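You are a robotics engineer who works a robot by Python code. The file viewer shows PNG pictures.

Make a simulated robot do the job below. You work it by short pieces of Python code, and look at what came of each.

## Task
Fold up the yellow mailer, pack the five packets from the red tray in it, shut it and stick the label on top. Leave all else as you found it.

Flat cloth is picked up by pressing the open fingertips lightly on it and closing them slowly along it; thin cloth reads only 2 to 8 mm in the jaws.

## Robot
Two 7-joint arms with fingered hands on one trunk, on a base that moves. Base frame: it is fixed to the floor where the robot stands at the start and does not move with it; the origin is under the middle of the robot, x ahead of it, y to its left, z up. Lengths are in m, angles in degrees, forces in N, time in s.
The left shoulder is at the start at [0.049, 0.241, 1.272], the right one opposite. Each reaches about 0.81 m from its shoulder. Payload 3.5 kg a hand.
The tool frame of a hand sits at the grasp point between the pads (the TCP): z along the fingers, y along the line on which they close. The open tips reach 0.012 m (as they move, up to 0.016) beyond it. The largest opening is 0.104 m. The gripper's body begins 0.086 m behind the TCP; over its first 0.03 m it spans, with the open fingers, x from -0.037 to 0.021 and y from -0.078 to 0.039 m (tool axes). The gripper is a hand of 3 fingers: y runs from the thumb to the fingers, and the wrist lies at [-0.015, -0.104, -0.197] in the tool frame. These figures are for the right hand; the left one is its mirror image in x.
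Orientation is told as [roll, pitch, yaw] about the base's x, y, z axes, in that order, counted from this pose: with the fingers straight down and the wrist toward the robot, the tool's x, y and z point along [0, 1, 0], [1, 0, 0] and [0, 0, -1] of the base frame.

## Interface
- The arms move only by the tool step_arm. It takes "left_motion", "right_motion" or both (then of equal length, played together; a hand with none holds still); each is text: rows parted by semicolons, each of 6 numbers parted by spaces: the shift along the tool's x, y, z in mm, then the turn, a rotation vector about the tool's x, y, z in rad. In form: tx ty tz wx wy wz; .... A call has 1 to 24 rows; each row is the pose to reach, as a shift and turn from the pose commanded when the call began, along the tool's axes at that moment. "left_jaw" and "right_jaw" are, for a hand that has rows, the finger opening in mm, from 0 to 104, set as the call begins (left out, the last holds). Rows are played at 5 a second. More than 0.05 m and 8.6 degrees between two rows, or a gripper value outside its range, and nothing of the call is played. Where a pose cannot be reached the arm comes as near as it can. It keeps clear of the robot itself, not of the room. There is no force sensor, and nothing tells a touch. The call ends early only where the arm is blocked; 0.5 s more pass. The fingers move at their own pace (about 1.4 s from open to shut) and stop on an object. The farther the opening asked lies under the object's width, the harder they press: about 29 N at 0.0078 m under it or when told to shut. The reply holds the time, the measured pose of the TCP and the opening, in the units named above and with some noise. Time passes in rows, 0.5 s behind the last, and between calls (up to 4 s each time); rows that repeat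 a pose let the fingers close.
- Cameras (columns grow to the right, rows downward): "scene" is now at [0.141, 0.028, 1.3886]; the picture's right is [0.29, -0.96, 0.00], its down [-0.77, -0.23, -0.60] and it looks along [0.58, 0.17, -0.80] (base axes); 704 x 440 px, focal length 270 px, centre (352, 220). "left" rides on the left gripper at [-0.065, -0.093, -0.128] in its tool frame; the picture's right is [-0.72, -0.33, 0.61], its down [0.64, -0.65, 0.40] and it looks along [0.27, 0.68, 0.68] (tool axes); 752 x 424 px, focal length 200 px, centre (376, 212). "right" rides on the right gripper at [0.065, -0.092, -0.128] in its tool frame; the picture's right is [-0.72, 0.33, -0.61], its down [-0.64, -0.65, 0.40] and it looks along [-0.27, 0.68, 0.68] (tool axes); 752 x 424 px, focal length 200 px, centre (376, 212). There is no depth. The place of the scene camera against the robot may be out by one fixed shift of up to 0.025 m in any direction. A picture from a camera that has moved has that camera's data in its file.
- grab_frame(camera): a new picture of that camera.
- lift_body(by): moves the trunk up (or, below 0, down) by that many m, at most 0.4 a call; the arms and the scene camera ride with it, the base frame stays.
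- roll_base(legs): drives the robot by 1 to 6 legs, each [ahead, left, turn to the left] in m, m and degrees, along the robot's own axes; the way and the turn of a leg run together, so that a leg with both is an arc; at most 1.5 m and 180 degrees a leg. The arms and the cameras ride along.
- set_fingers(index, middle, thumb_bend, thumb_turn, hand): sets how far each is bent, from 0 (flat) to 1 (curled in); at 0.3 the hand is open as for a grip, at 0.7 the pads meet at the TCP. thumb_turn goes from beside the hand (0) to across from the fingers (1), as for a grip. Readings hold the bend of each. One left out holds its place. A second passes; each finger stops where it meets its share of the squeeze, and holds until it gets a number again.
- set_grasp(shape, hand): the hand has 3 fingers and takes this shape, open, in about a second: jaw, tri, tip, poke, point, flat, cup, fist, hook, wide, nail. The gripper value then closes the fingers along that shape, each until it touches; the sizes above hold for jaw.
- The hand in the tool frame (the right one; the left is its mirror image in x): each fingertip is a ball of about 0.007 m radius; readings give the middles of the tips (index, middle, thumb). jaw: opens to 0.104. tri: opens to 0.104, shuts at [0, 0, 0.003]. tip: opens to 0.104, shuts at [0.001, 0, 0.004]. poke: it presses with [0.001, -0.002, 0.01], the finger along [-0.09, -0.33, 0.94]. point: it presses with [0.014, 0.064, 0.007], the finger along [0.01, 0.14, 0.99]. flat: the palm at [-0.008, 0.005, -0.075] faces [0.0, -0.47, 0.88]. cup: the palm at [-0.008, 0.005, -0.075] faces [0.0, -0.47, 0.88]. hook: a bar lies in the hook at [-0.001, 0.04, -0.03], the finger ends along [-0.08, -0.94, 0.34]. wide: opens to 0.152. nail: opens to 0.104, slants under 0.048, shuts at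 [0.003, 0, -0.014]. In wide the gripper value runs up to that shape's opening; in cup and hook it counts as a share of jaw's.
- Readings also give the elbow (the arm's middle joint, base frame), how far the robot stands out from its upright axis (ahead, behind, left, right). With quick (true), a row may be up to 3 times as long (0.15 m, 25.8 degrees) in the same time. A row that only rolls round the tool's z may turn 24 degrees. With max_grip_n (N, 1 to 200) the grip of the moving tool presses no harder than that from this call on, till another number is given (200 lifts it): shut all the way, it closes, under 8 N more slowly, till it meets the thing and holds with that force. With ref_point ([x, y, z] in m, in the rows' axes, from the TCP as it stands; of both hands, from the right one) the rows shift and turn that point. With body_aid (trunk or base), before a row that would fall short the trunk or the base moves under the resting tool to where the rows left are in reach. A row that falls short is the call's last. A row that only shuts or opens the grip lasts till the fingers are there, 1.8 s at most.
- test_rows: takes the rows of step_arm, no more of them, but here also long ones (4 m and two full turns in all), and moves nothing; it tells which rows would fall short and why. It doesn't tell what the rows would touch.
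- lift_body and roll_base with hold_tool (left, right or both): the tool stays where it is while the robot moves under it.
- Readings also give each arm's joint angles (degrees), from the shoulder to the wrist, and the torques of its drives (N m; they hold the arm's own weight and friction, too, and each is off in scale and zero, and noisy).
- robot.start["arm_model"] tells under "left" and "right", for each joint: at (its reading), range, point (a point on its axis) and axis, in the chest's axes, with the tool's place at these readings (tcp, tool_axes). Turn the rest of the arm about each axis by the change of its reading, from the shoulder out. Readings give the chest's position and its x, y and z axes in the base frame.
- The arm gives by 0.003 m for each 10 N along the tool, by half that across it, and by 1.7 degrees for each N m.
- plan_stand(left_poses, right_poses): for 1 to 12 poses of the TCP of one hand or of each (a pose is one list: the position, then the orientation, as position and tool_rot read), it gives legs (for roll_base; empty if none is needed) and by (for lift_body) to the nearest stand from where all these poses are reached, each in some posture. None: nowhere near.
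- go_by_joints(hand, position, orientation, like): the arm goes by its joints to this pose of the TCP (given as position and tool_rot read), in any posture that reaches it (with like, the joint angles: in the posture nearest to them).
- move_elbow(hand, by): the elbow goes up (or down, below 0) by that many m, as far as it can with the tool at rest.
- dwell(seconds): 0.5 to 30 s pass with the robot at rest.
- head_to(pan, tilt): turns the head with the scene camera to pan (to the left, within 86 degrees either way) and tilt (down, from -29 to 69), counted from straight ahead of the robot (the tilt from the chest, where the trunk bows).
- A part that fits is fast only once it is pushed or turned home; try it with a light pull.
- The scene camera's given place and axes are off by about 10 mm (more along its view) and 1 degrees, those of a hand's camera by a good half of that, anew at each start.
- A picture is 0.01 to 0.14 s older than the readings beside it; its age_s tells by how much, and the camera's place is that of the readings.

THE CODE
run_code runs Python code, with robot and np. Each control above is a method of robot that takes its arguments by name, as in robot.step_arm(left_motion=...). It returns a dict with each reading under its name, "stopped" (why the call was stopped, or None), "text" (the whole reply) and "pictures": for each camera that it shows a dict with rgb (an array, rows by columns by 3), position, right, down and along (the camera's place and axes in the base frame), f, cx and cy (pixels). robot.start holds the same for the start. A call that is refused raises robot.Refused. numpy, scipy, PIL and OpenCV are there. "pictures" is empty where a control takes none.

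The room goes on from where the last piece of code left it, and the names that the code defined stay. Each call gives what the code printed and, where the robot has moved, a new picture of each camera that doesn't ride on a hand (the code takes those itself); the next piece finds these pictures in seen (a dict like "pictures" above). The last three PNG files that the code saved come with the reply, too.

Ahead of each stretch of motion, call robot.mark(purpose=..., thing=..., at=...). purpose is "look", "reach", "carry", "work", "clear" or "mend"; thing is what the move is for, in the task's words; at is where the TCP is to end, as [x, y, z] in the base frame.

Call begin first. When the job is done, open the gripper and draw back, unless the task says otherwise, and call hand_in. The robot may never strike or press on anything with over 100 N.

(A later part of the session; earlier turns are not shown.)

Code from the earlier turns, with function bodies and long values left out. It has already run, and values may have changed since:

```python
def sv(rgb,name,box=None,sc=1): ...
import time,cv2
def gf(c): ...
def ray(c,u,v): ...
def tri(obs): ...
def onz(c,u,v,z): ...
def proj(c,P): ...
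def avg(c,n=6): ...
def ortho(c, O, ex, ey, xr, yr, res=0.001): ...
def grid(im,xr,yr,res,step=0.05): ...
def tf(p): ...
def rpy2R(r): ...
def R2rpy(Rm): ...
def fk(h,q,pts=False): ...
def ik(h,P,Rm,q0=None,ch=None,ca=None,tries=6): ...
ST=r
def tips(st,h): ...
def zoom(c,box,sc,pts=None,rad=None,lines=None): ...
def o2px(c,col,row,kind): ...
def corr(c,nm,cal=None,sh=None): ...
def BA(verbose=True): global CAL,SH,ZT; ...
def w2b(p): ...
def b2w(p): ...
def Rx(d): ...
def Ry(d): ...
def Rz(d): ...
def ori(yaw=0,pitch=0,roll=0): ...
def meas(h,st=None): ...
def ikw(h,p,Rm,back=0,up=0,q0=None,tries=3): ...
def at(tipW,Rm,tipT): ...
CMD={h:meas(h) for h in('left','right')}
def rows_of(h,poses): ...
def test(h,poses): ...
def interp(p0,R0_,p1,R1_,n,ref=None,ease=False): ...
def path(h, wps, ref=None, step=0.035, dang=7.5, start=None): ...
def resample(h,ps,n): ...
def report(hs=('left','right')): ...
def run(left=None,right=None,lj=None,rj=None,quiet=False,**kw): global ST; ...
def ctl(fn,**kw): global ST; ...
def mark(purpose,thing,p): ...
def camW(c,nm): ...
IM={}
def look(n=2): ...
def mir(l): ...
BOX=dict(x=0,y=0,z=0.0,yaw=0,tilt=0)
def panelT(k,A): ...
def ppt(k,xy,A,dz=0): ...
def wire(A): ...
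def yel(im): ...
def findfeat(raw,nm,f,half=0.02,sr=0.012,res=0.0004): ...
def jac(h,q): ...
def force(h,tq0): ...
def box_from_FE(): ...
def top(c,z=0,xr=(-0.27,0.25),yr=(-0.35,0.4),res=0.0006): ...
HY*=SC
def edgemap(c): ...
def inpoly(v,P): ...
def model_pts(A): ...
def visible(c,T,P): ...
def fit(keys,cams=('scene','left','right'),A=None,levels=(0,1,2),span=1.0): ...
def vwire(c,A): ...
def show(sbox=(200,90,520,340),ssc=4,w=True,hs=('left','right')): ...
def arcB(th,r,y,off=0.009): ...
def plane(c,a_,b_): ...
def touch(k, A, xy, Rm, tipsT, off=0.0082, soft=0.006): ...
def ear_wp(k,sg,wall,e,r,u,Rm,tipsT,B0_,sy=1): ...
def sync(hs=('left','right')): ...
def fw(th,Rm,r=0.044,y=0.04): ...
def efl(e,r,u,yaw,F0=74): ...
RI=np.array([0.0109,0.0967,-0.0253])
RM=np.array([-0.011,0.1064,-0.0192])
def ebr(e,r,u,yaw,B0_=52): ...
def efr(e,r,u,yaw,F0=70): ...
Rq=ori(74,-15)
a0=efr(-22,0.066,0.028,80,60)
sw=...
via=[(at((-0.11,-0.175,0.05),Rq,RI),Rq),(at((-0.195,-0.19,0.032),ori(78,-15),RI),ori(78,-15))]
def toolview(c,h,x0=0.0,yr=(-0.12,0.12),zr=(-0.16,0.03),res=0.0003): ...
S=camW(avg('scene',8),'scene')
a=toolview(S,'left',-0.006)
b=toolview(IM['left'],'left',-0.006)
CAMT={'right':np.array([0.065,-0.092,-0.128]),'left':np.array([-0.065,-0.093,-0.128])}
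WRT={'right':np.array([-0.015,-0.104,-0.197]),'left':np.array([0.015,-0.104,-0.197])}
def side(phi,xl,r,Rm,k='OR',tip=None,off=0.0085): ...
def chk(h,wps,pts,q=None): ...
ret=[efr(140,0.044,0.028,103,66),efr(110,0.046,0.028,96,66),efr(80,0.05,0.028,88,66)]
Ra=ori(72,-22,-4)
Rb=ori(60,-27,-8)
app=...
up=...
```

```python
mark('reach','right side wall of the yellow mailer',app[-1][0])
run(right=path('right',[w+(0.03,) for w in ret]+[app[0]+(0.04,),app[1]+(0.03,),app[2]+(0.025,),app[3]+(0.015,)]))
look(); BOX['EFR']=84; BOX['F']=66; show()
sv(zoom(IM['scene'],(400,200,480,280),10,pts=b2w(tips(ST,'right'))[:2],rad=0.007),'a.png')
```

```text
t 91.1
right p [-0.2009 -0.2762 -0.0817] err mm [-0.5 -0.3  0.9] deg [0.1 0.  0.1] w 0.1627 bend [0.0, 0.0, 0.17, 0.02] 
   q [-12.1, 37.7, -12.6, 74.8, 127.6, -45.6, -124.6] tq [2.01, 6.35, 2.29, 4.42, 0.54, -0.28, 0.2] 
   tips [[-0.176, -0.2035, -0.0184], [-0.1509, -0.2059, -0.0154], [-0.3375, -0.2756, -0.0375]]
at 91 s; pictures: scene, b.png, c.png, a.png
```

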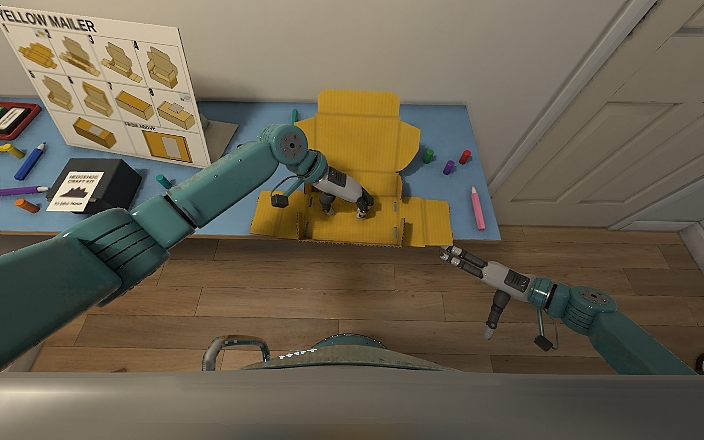

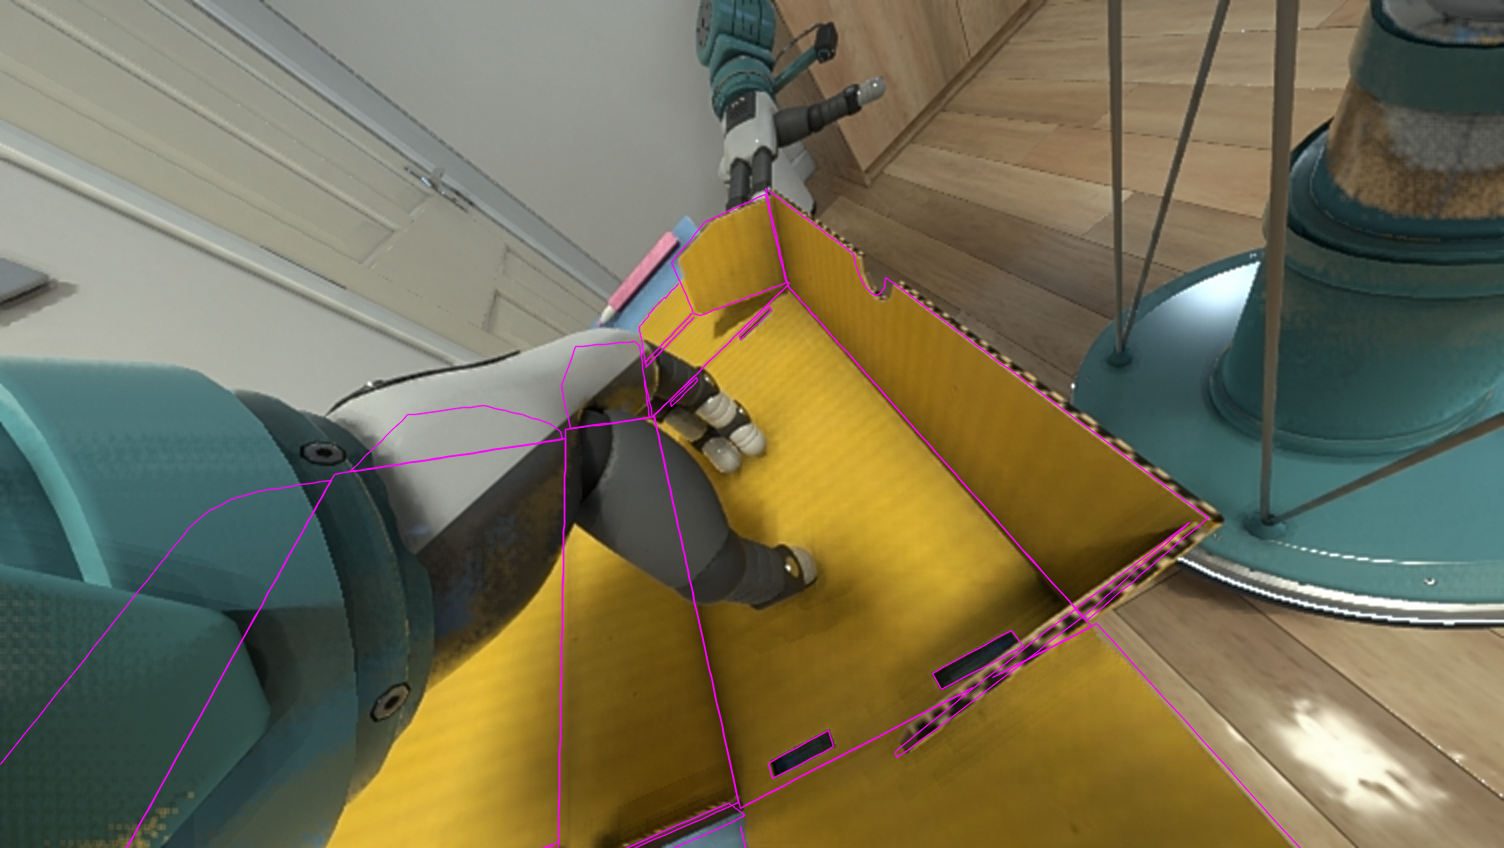

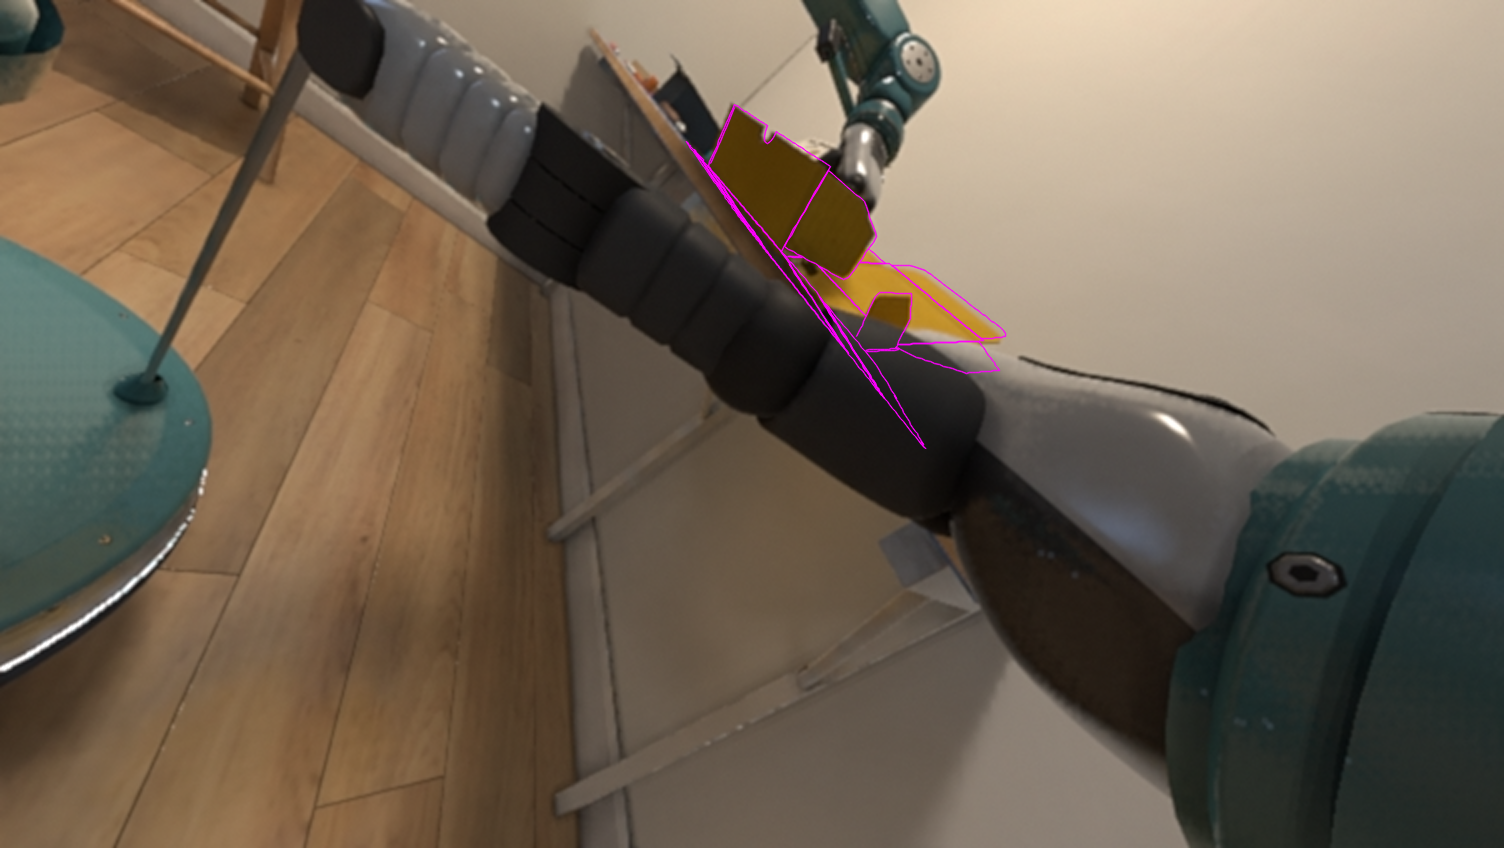

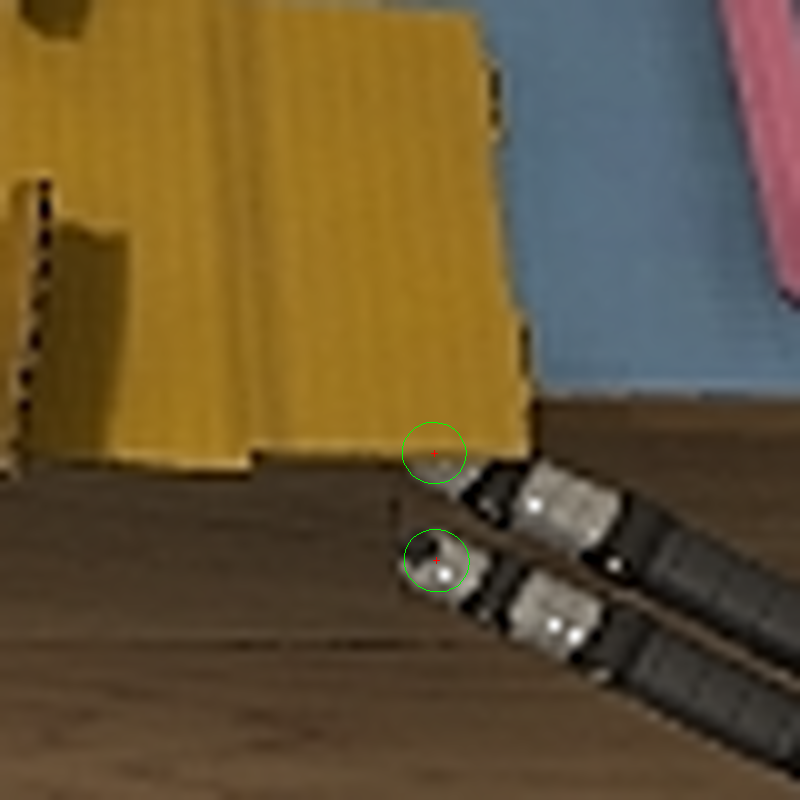

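```python
mark('work','right side wall of the yellow mailer',up[-1][0])
run(right=path('right',[up[0]+(0.014,),up[1]+(0.015,)]+up[2:],step=0.022))
look(); BOX['OR']=100; BOX['EBR']=100;BOX['EFR']=100; fit(['OR','SR','B','F','EBR','EFR']); show(); report(('left',))
```

```text
t 94.3
right p [-0.128  -0.1906  0.0552] err mm [-0.9 -1.3 -0.2] deg [ 0.3 -0.1 -0.1] w 0.1628 bend [0.0, 0.0, 0.17, 0.02] 
   q [25.5, 49.3, -40.6, 93.0, 101.1, -58.5, -75.2] tq [7.85, 5.29, 3.97, 4.42, 0.71, 0.16, 0.09] 
   tips [[-0.1317, -0.1028, 0.102], [-0.1177, -0.092, 0.1043], [-0.2409, -0.2407, 0.1283]]
{'x': -0.087, 'y': 0.003, 'z': 0.0, 'yaw': -3.3, 'tilt': 0.0, 'B': 43.5, 'lid': 0.0, 'DL': 11.0, 'DR': -1.5, 'EBL': 83.0, 'EBR': 97.0, 'F': 65.25, 'EFL': 81.0, 'EFR': 112.75, 'OR': 97.0, 'SR': 2.25}
left p [-0.0813  0.0216  0.0135] err mm [ 3.7 -2.4  7.5] deg [ 0.1 -0.1  0.2] w 0.0546 bend [0.49, 0.48, 0.51, 1.0] 
   q [42.3, 13.5, -54.0, 71.4, 68.0, -65.5, -58.6] tq [4.8, 1.71, 1.0, 0.27, -0.8, -0.16, -0.12] 
   tips [[-0.0891, -0.012, 0.0094], [-0.0718, -0.0166, 0.0107], [-0.0818, 0.0543, 0.0106]]
at 94 s; pictures: scene, a.png, b.png, c.png
```

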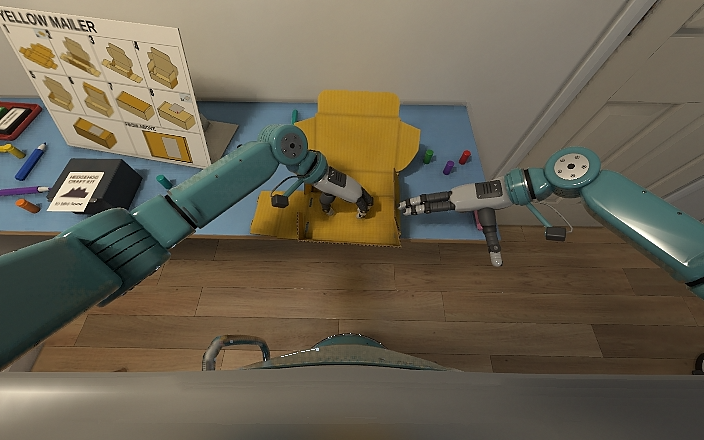

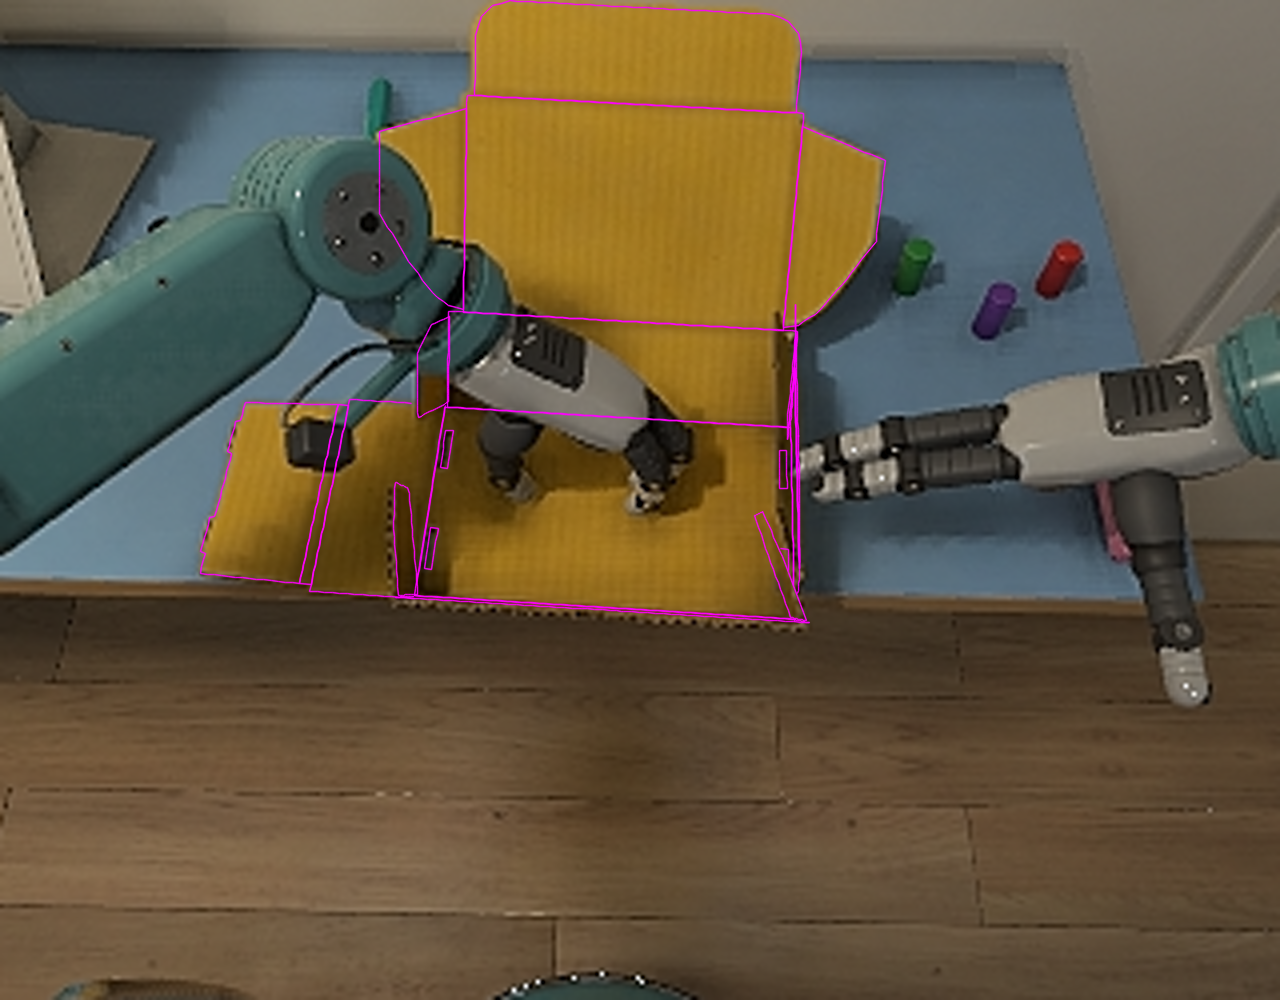

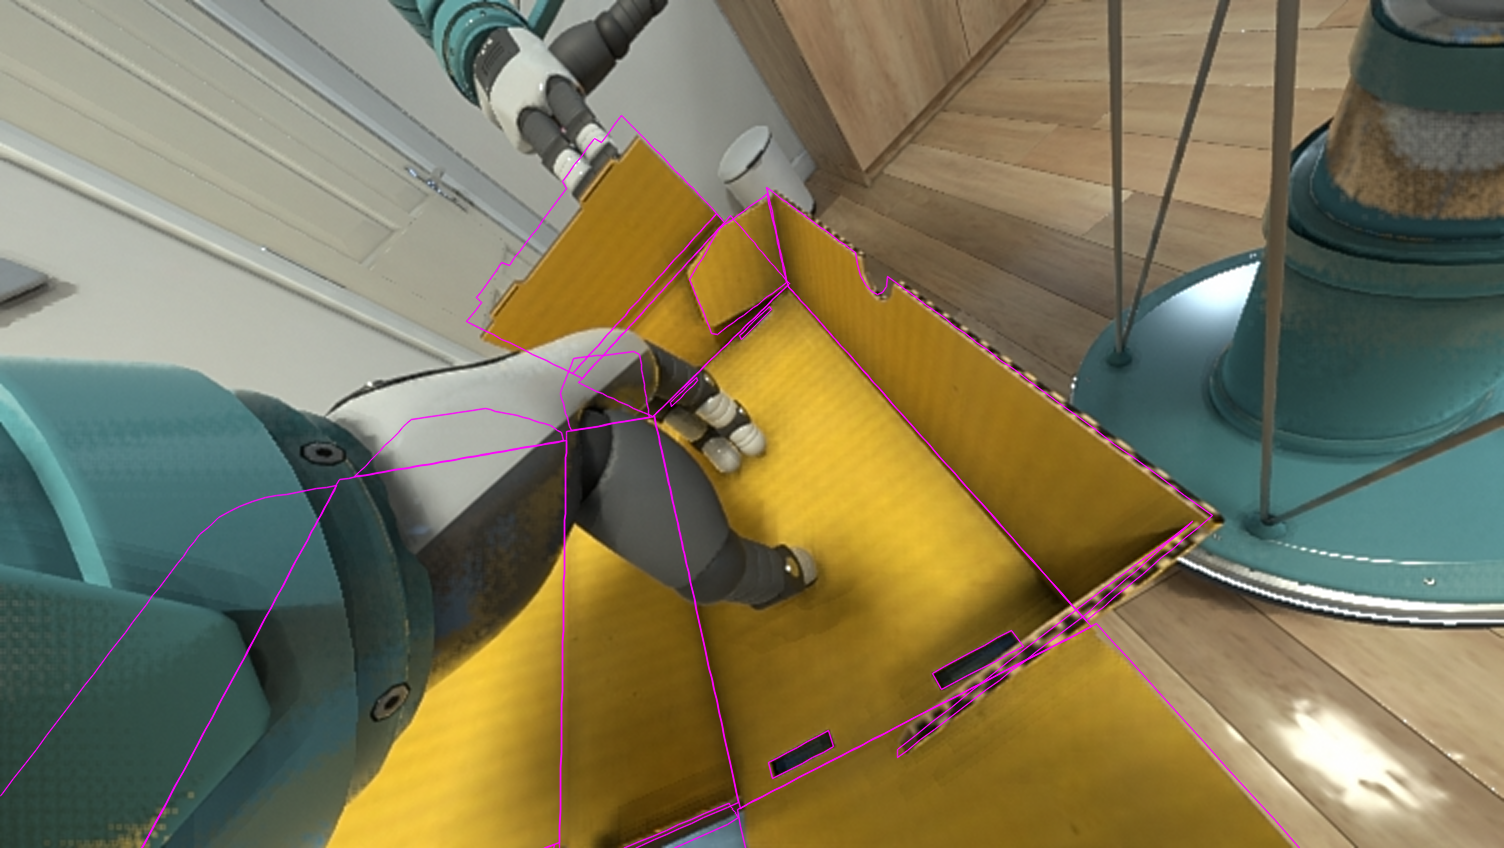

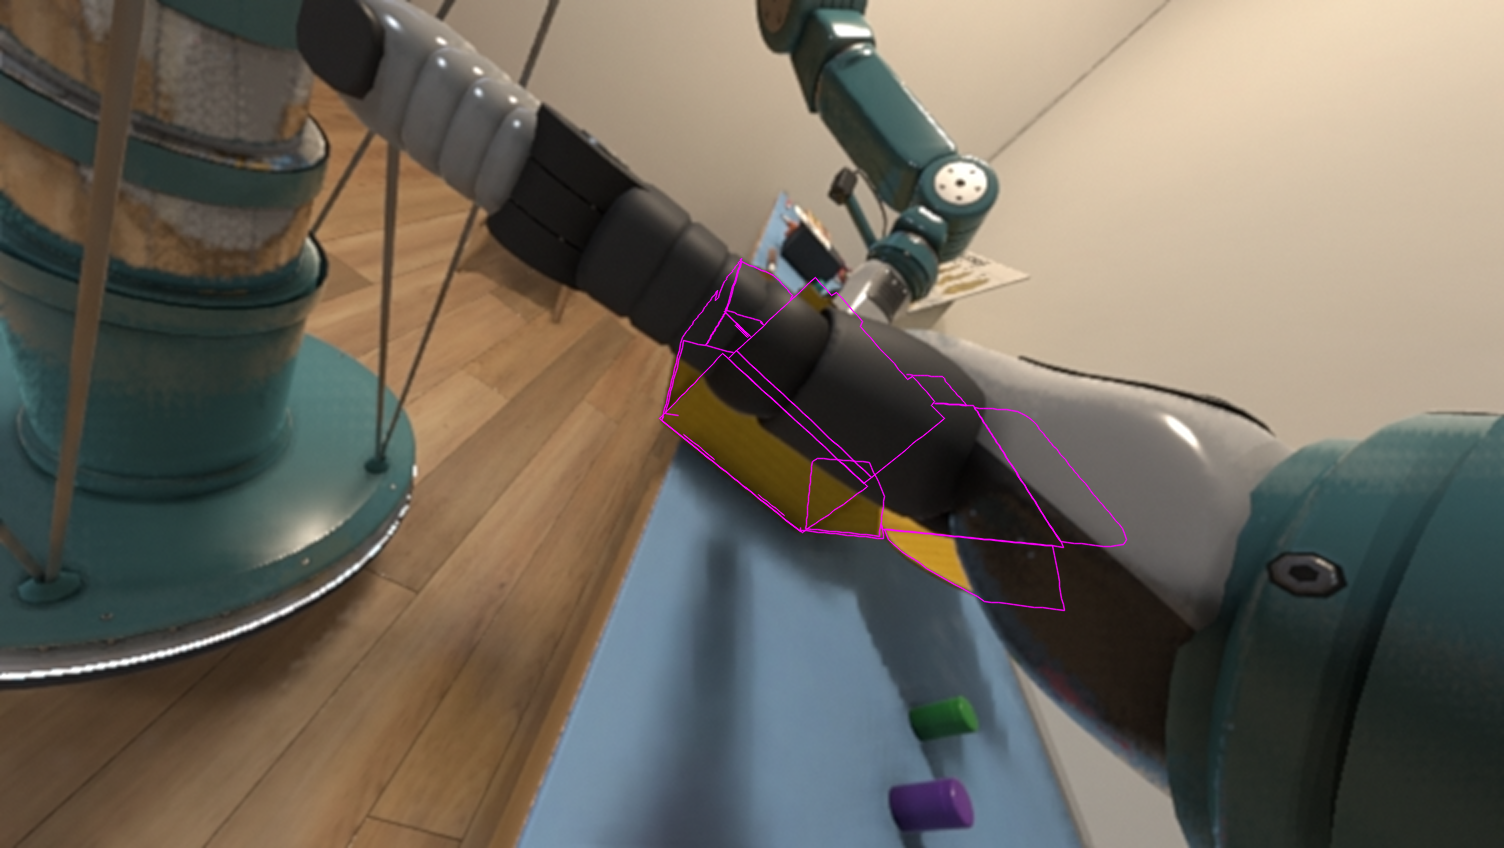

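```python
print(ST['right_fingertips'])
st=robot.grab_frame(camera='left');print(st.get('right_fingertips'))
BOX.update(OR=102,SR=3,IR=0); fit(['OR','SR','IR','EFR','EBR'],span=1.0)
sv(zoom(IM['left'],(220,40,440,240),6,lines=vwire(IM['left'],BOX),pts=b2w(tips(ST,'right'))[:2],rad=0.007),'a.png')
sv(zoom(IM['scene'],(370,155,450,255),10,lines=vwire(IM['scene'],BOX),pts=b2w(tips(ST,'right'))[:2],rad=0.007),'b.png')
```

```text
[[0.0115, 0.096, -0.0238], [-0.0015, 0.1082, -0.0231], [0.1079, -0.04, -0.0858]]
None
{'x': -0.087, 'y': 0.003, 'z': 0.0, 'yaw': -3.3, 'tilt': 0.0, 'B': 43.5, 'lid': 0.0, 'DL': 11.0, 'DR': -1.5, 'EBL': 83.0, 'EBR': 96.25, 'F': 65.25, 'EFL': 81.0, 'EFR': 112.0, 'OR': 97.5, 'SR': 1.5, 'IR': 0.0}
at 94 s; pictures: a.png, b.png
```

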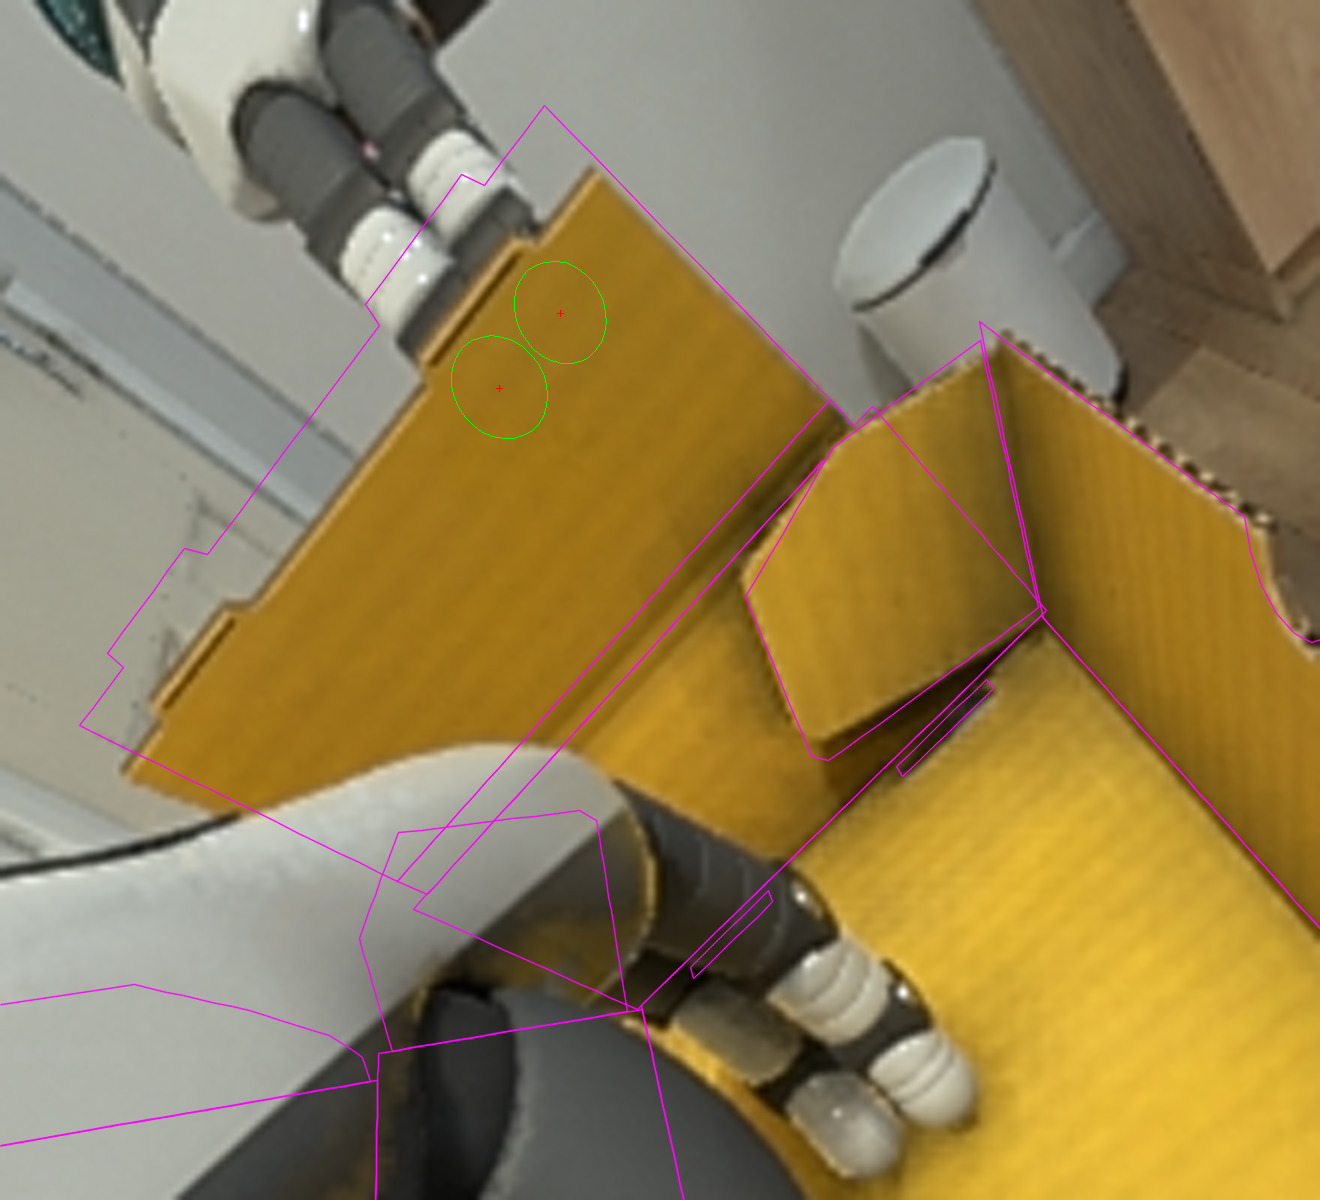

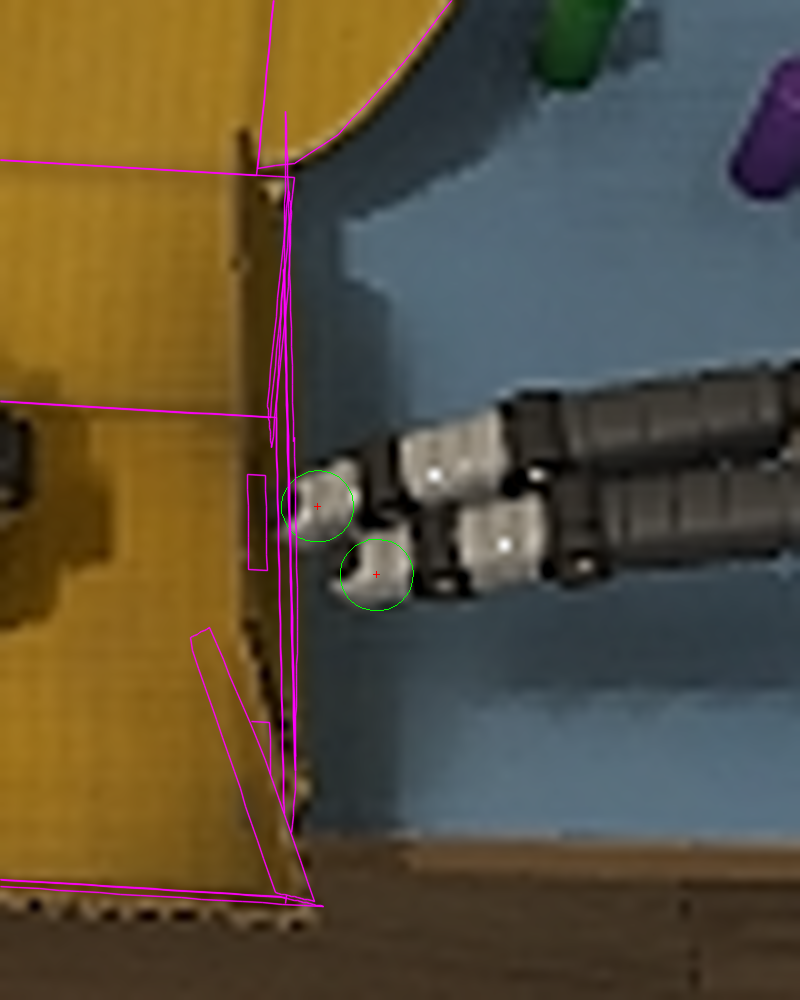

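```python
def loc(p,A=None):
    Rm,t=panelT('base',A or BOX);return Rm.T@(np.array(p)-t)
x,e=tri([(IM['left'],240.3,168.8),(IM['scene'],394.3,168.2)]);print(loc(x).round(4),e)
def onplane(c,u,v,p0,n):
    o,d=ray(c,u,v);return o+d*((np.array(p0)-o)@n)/(d@n)
Rb_,tb=panelT('base',BOX)
print('front top corner',loc(onplane(IM['left'],319.2,68,ppt('base',(-0.05835,0),BOX),Rb_[:,0])).round(4))
print('back top corner',loc(onplane(IM['left'],240.3,168.8,ppt('base',(0.05835,0),BOX),Rb_[:,0])).round(4))
print('tips',[loc(p).round(4) for p in b2w(tips(ST,'right'))[:2]])
Lc=camW(avg('left',6),'left')
sv(np.clip(zoom(Lc,(270,60,410,200),9).astype(float)*1.3,0,255),'a.png')
Rc=camW(avg('right',4),'right')
sv(np.clip(zoom(Rc,(300,110,520,300),6,lines=vwire(Rc,BOX)).astype(float)*1.5,0,255),'b.png')
```

```text
[ 0.058  -0.0814  0.1148] [0.1, 0.1]
front top corner [-0.0583 -0.0634  0.1172]
back top corner [ 0.0583 -0.0822  0.1147]
tips [array([-0.0386, -0.1082,  0.102 ]), array([-0.0252, -0.0966,  0.1043])]
at 94 s; pictures: a.png, b.png
```

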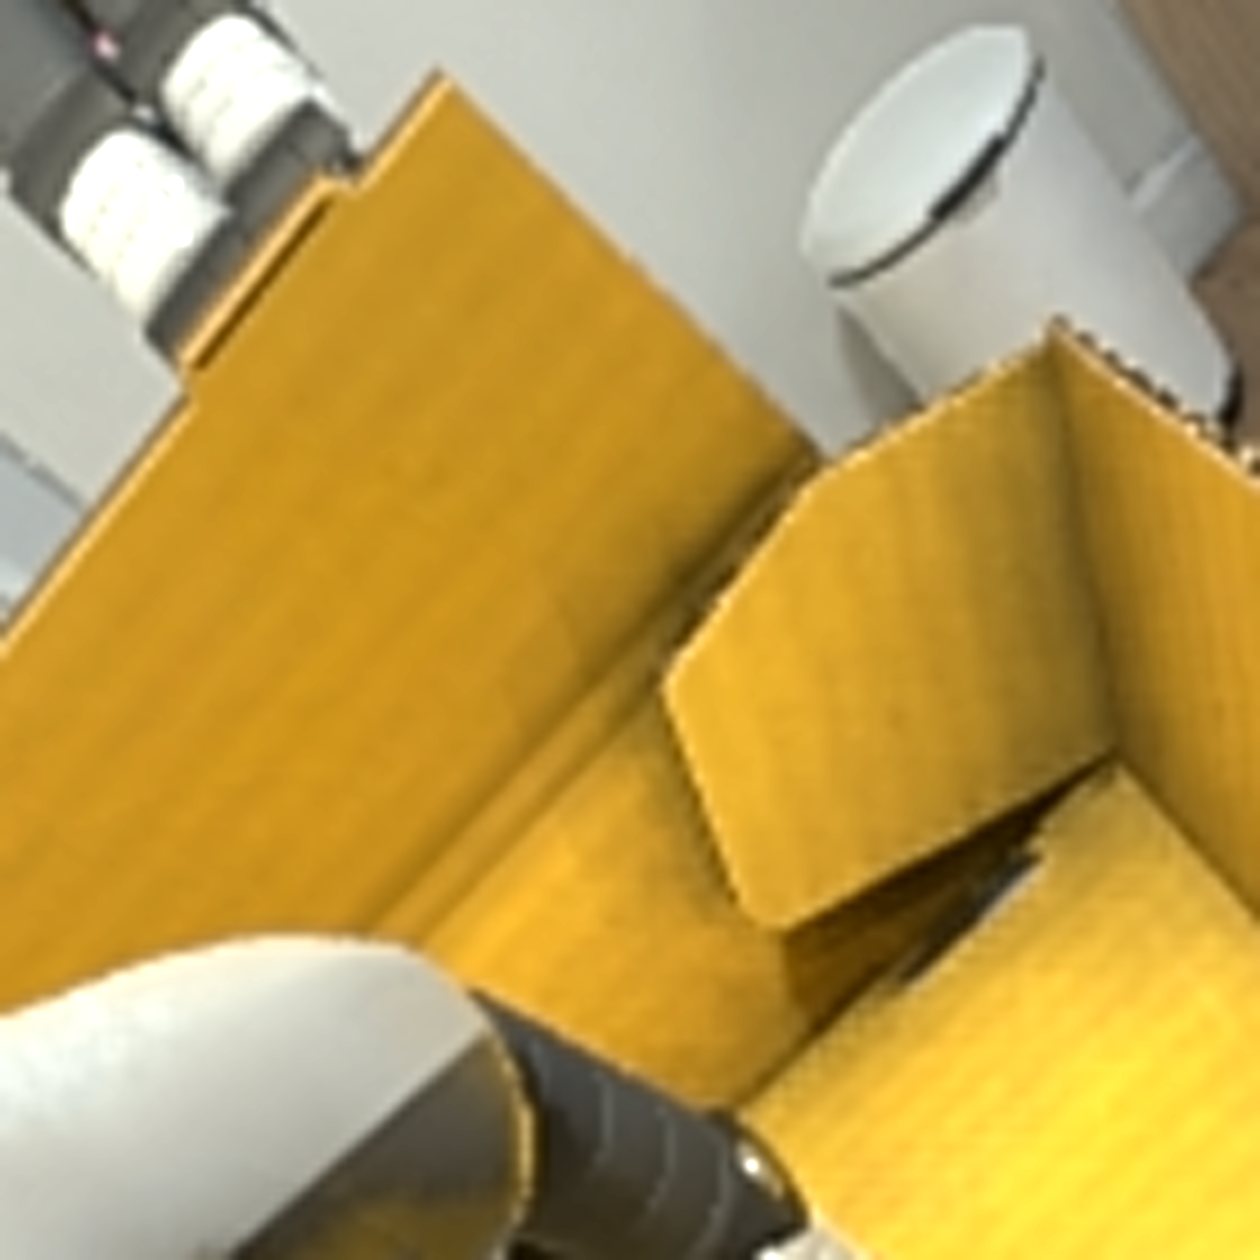

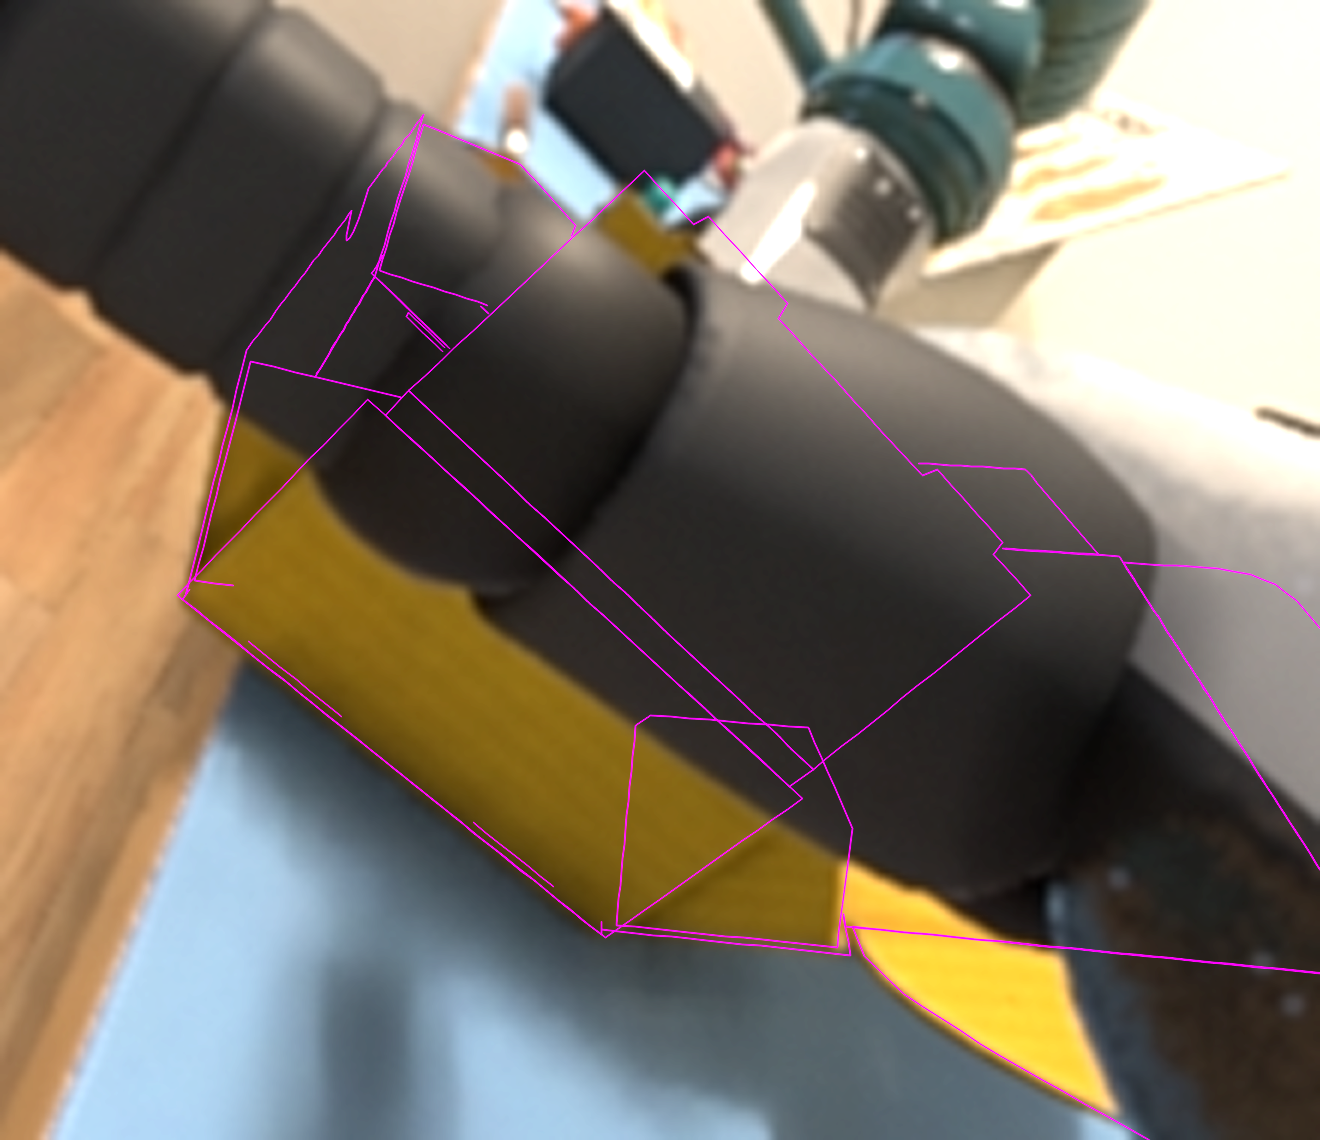

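```python
def wl(p,A=None):
    Rm,t=panelT('base',A or BOX);return t+Rm@np.array(p,float)
def overtop(lean,r,xl=-0.015,hy=-0.1006,hz=0.058,off=0.008,sg=1):
    a=np.radians(lean);return wl((xl,sg*(hy+r*np.sin(a)-off*np.cos(a)),hz+r*np.cos(a)+off*np.sin(a)))
Rc=CMD['right'][1]
print(loc(CMD['right'][0]+Rc@RM),loc(overtop(18,0.045)))
pc=[(at(overtop(l,0.045,xl=-0.017),Rc,RM),Rc) for l in (33,48,63)]
mark('work','right inner wall of the yellow mailer',pc[-1][0])
run(right=path('right',pc,step=0.015))
look(); BOX.update(OR=97,SR=30,IR=28); fit(['OR','SR','IR','EFR','EBR','F','B']); show(); report(('left',))
sv(zoom(IM['left'],(220,40,440,240),6,lines=vwire(IM['left'],BOX),pts=b2w(tips(ST,'right'))[:2],rad=0.007),'b.png')
sv(zoom(IM['scene'],(350,155,450,255),10),'a.png')
```

```text
[-0.015  -0.0961  0.0998] [-0.015  -0.0943  0.1033]
t 95.5
right p [-0.126  -0.1582  0.0415] err mm [ 1.2 -0.9  0.3] deg [ 0.7 -0.1 -0.3] w 0.1626 bend [0.0, 0.0, 0.17, 0.02] 
   q [25.9, 45.2, -42.8, 92.4, 97.0, -56.1, -72.7] tq [7.22, 4.08, 3.01, 4.78, 0.58, -0.05, 0.08] 
   tips [[-0.1294, -0.0707, 0.0889], [-0.1112, -0.059, 0.0962], [-0.239, -0.2085, 0.1143]]
{'x': -0.087, 'y': 0.003, 'z': 0.0, 'yaw': -3.3, 'tilt': 0.0, 'B': 45.75, 'lid': 0.0, 'DL': 11.0, 'DR': -1.5, 'EBL': 83.0, 'EBR': 97.75, 'F': 63.0, 'EFL': 81.0, 'EFR': 126.25, 'OR': 109.75, 'SR': 16.5, 'IR': 16.0}
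left p [-0.0813  0.0216  0.0135] err mm [ 3.7 -2.4  7.5] deg [ 0.1 -0.1  0.2] w 0.0546 bend [0.49, 0.48, 0.51, 1.0] 
   q [42.3, 13.5, -53.9, 71.4, 68.0, -65.5, -58.6] tq [4.75, 1.63, 1.03, 0.04, -0.8, -0.11, -0.11] 
   tips [[-0.0891, -0.012, 0.0094], [-0.0718, -0.0166, 0.0107], [-0.0818, 0.0543, 0.0106]]
at 97 s; pictures: scene, c.png, b.png, a.png
```

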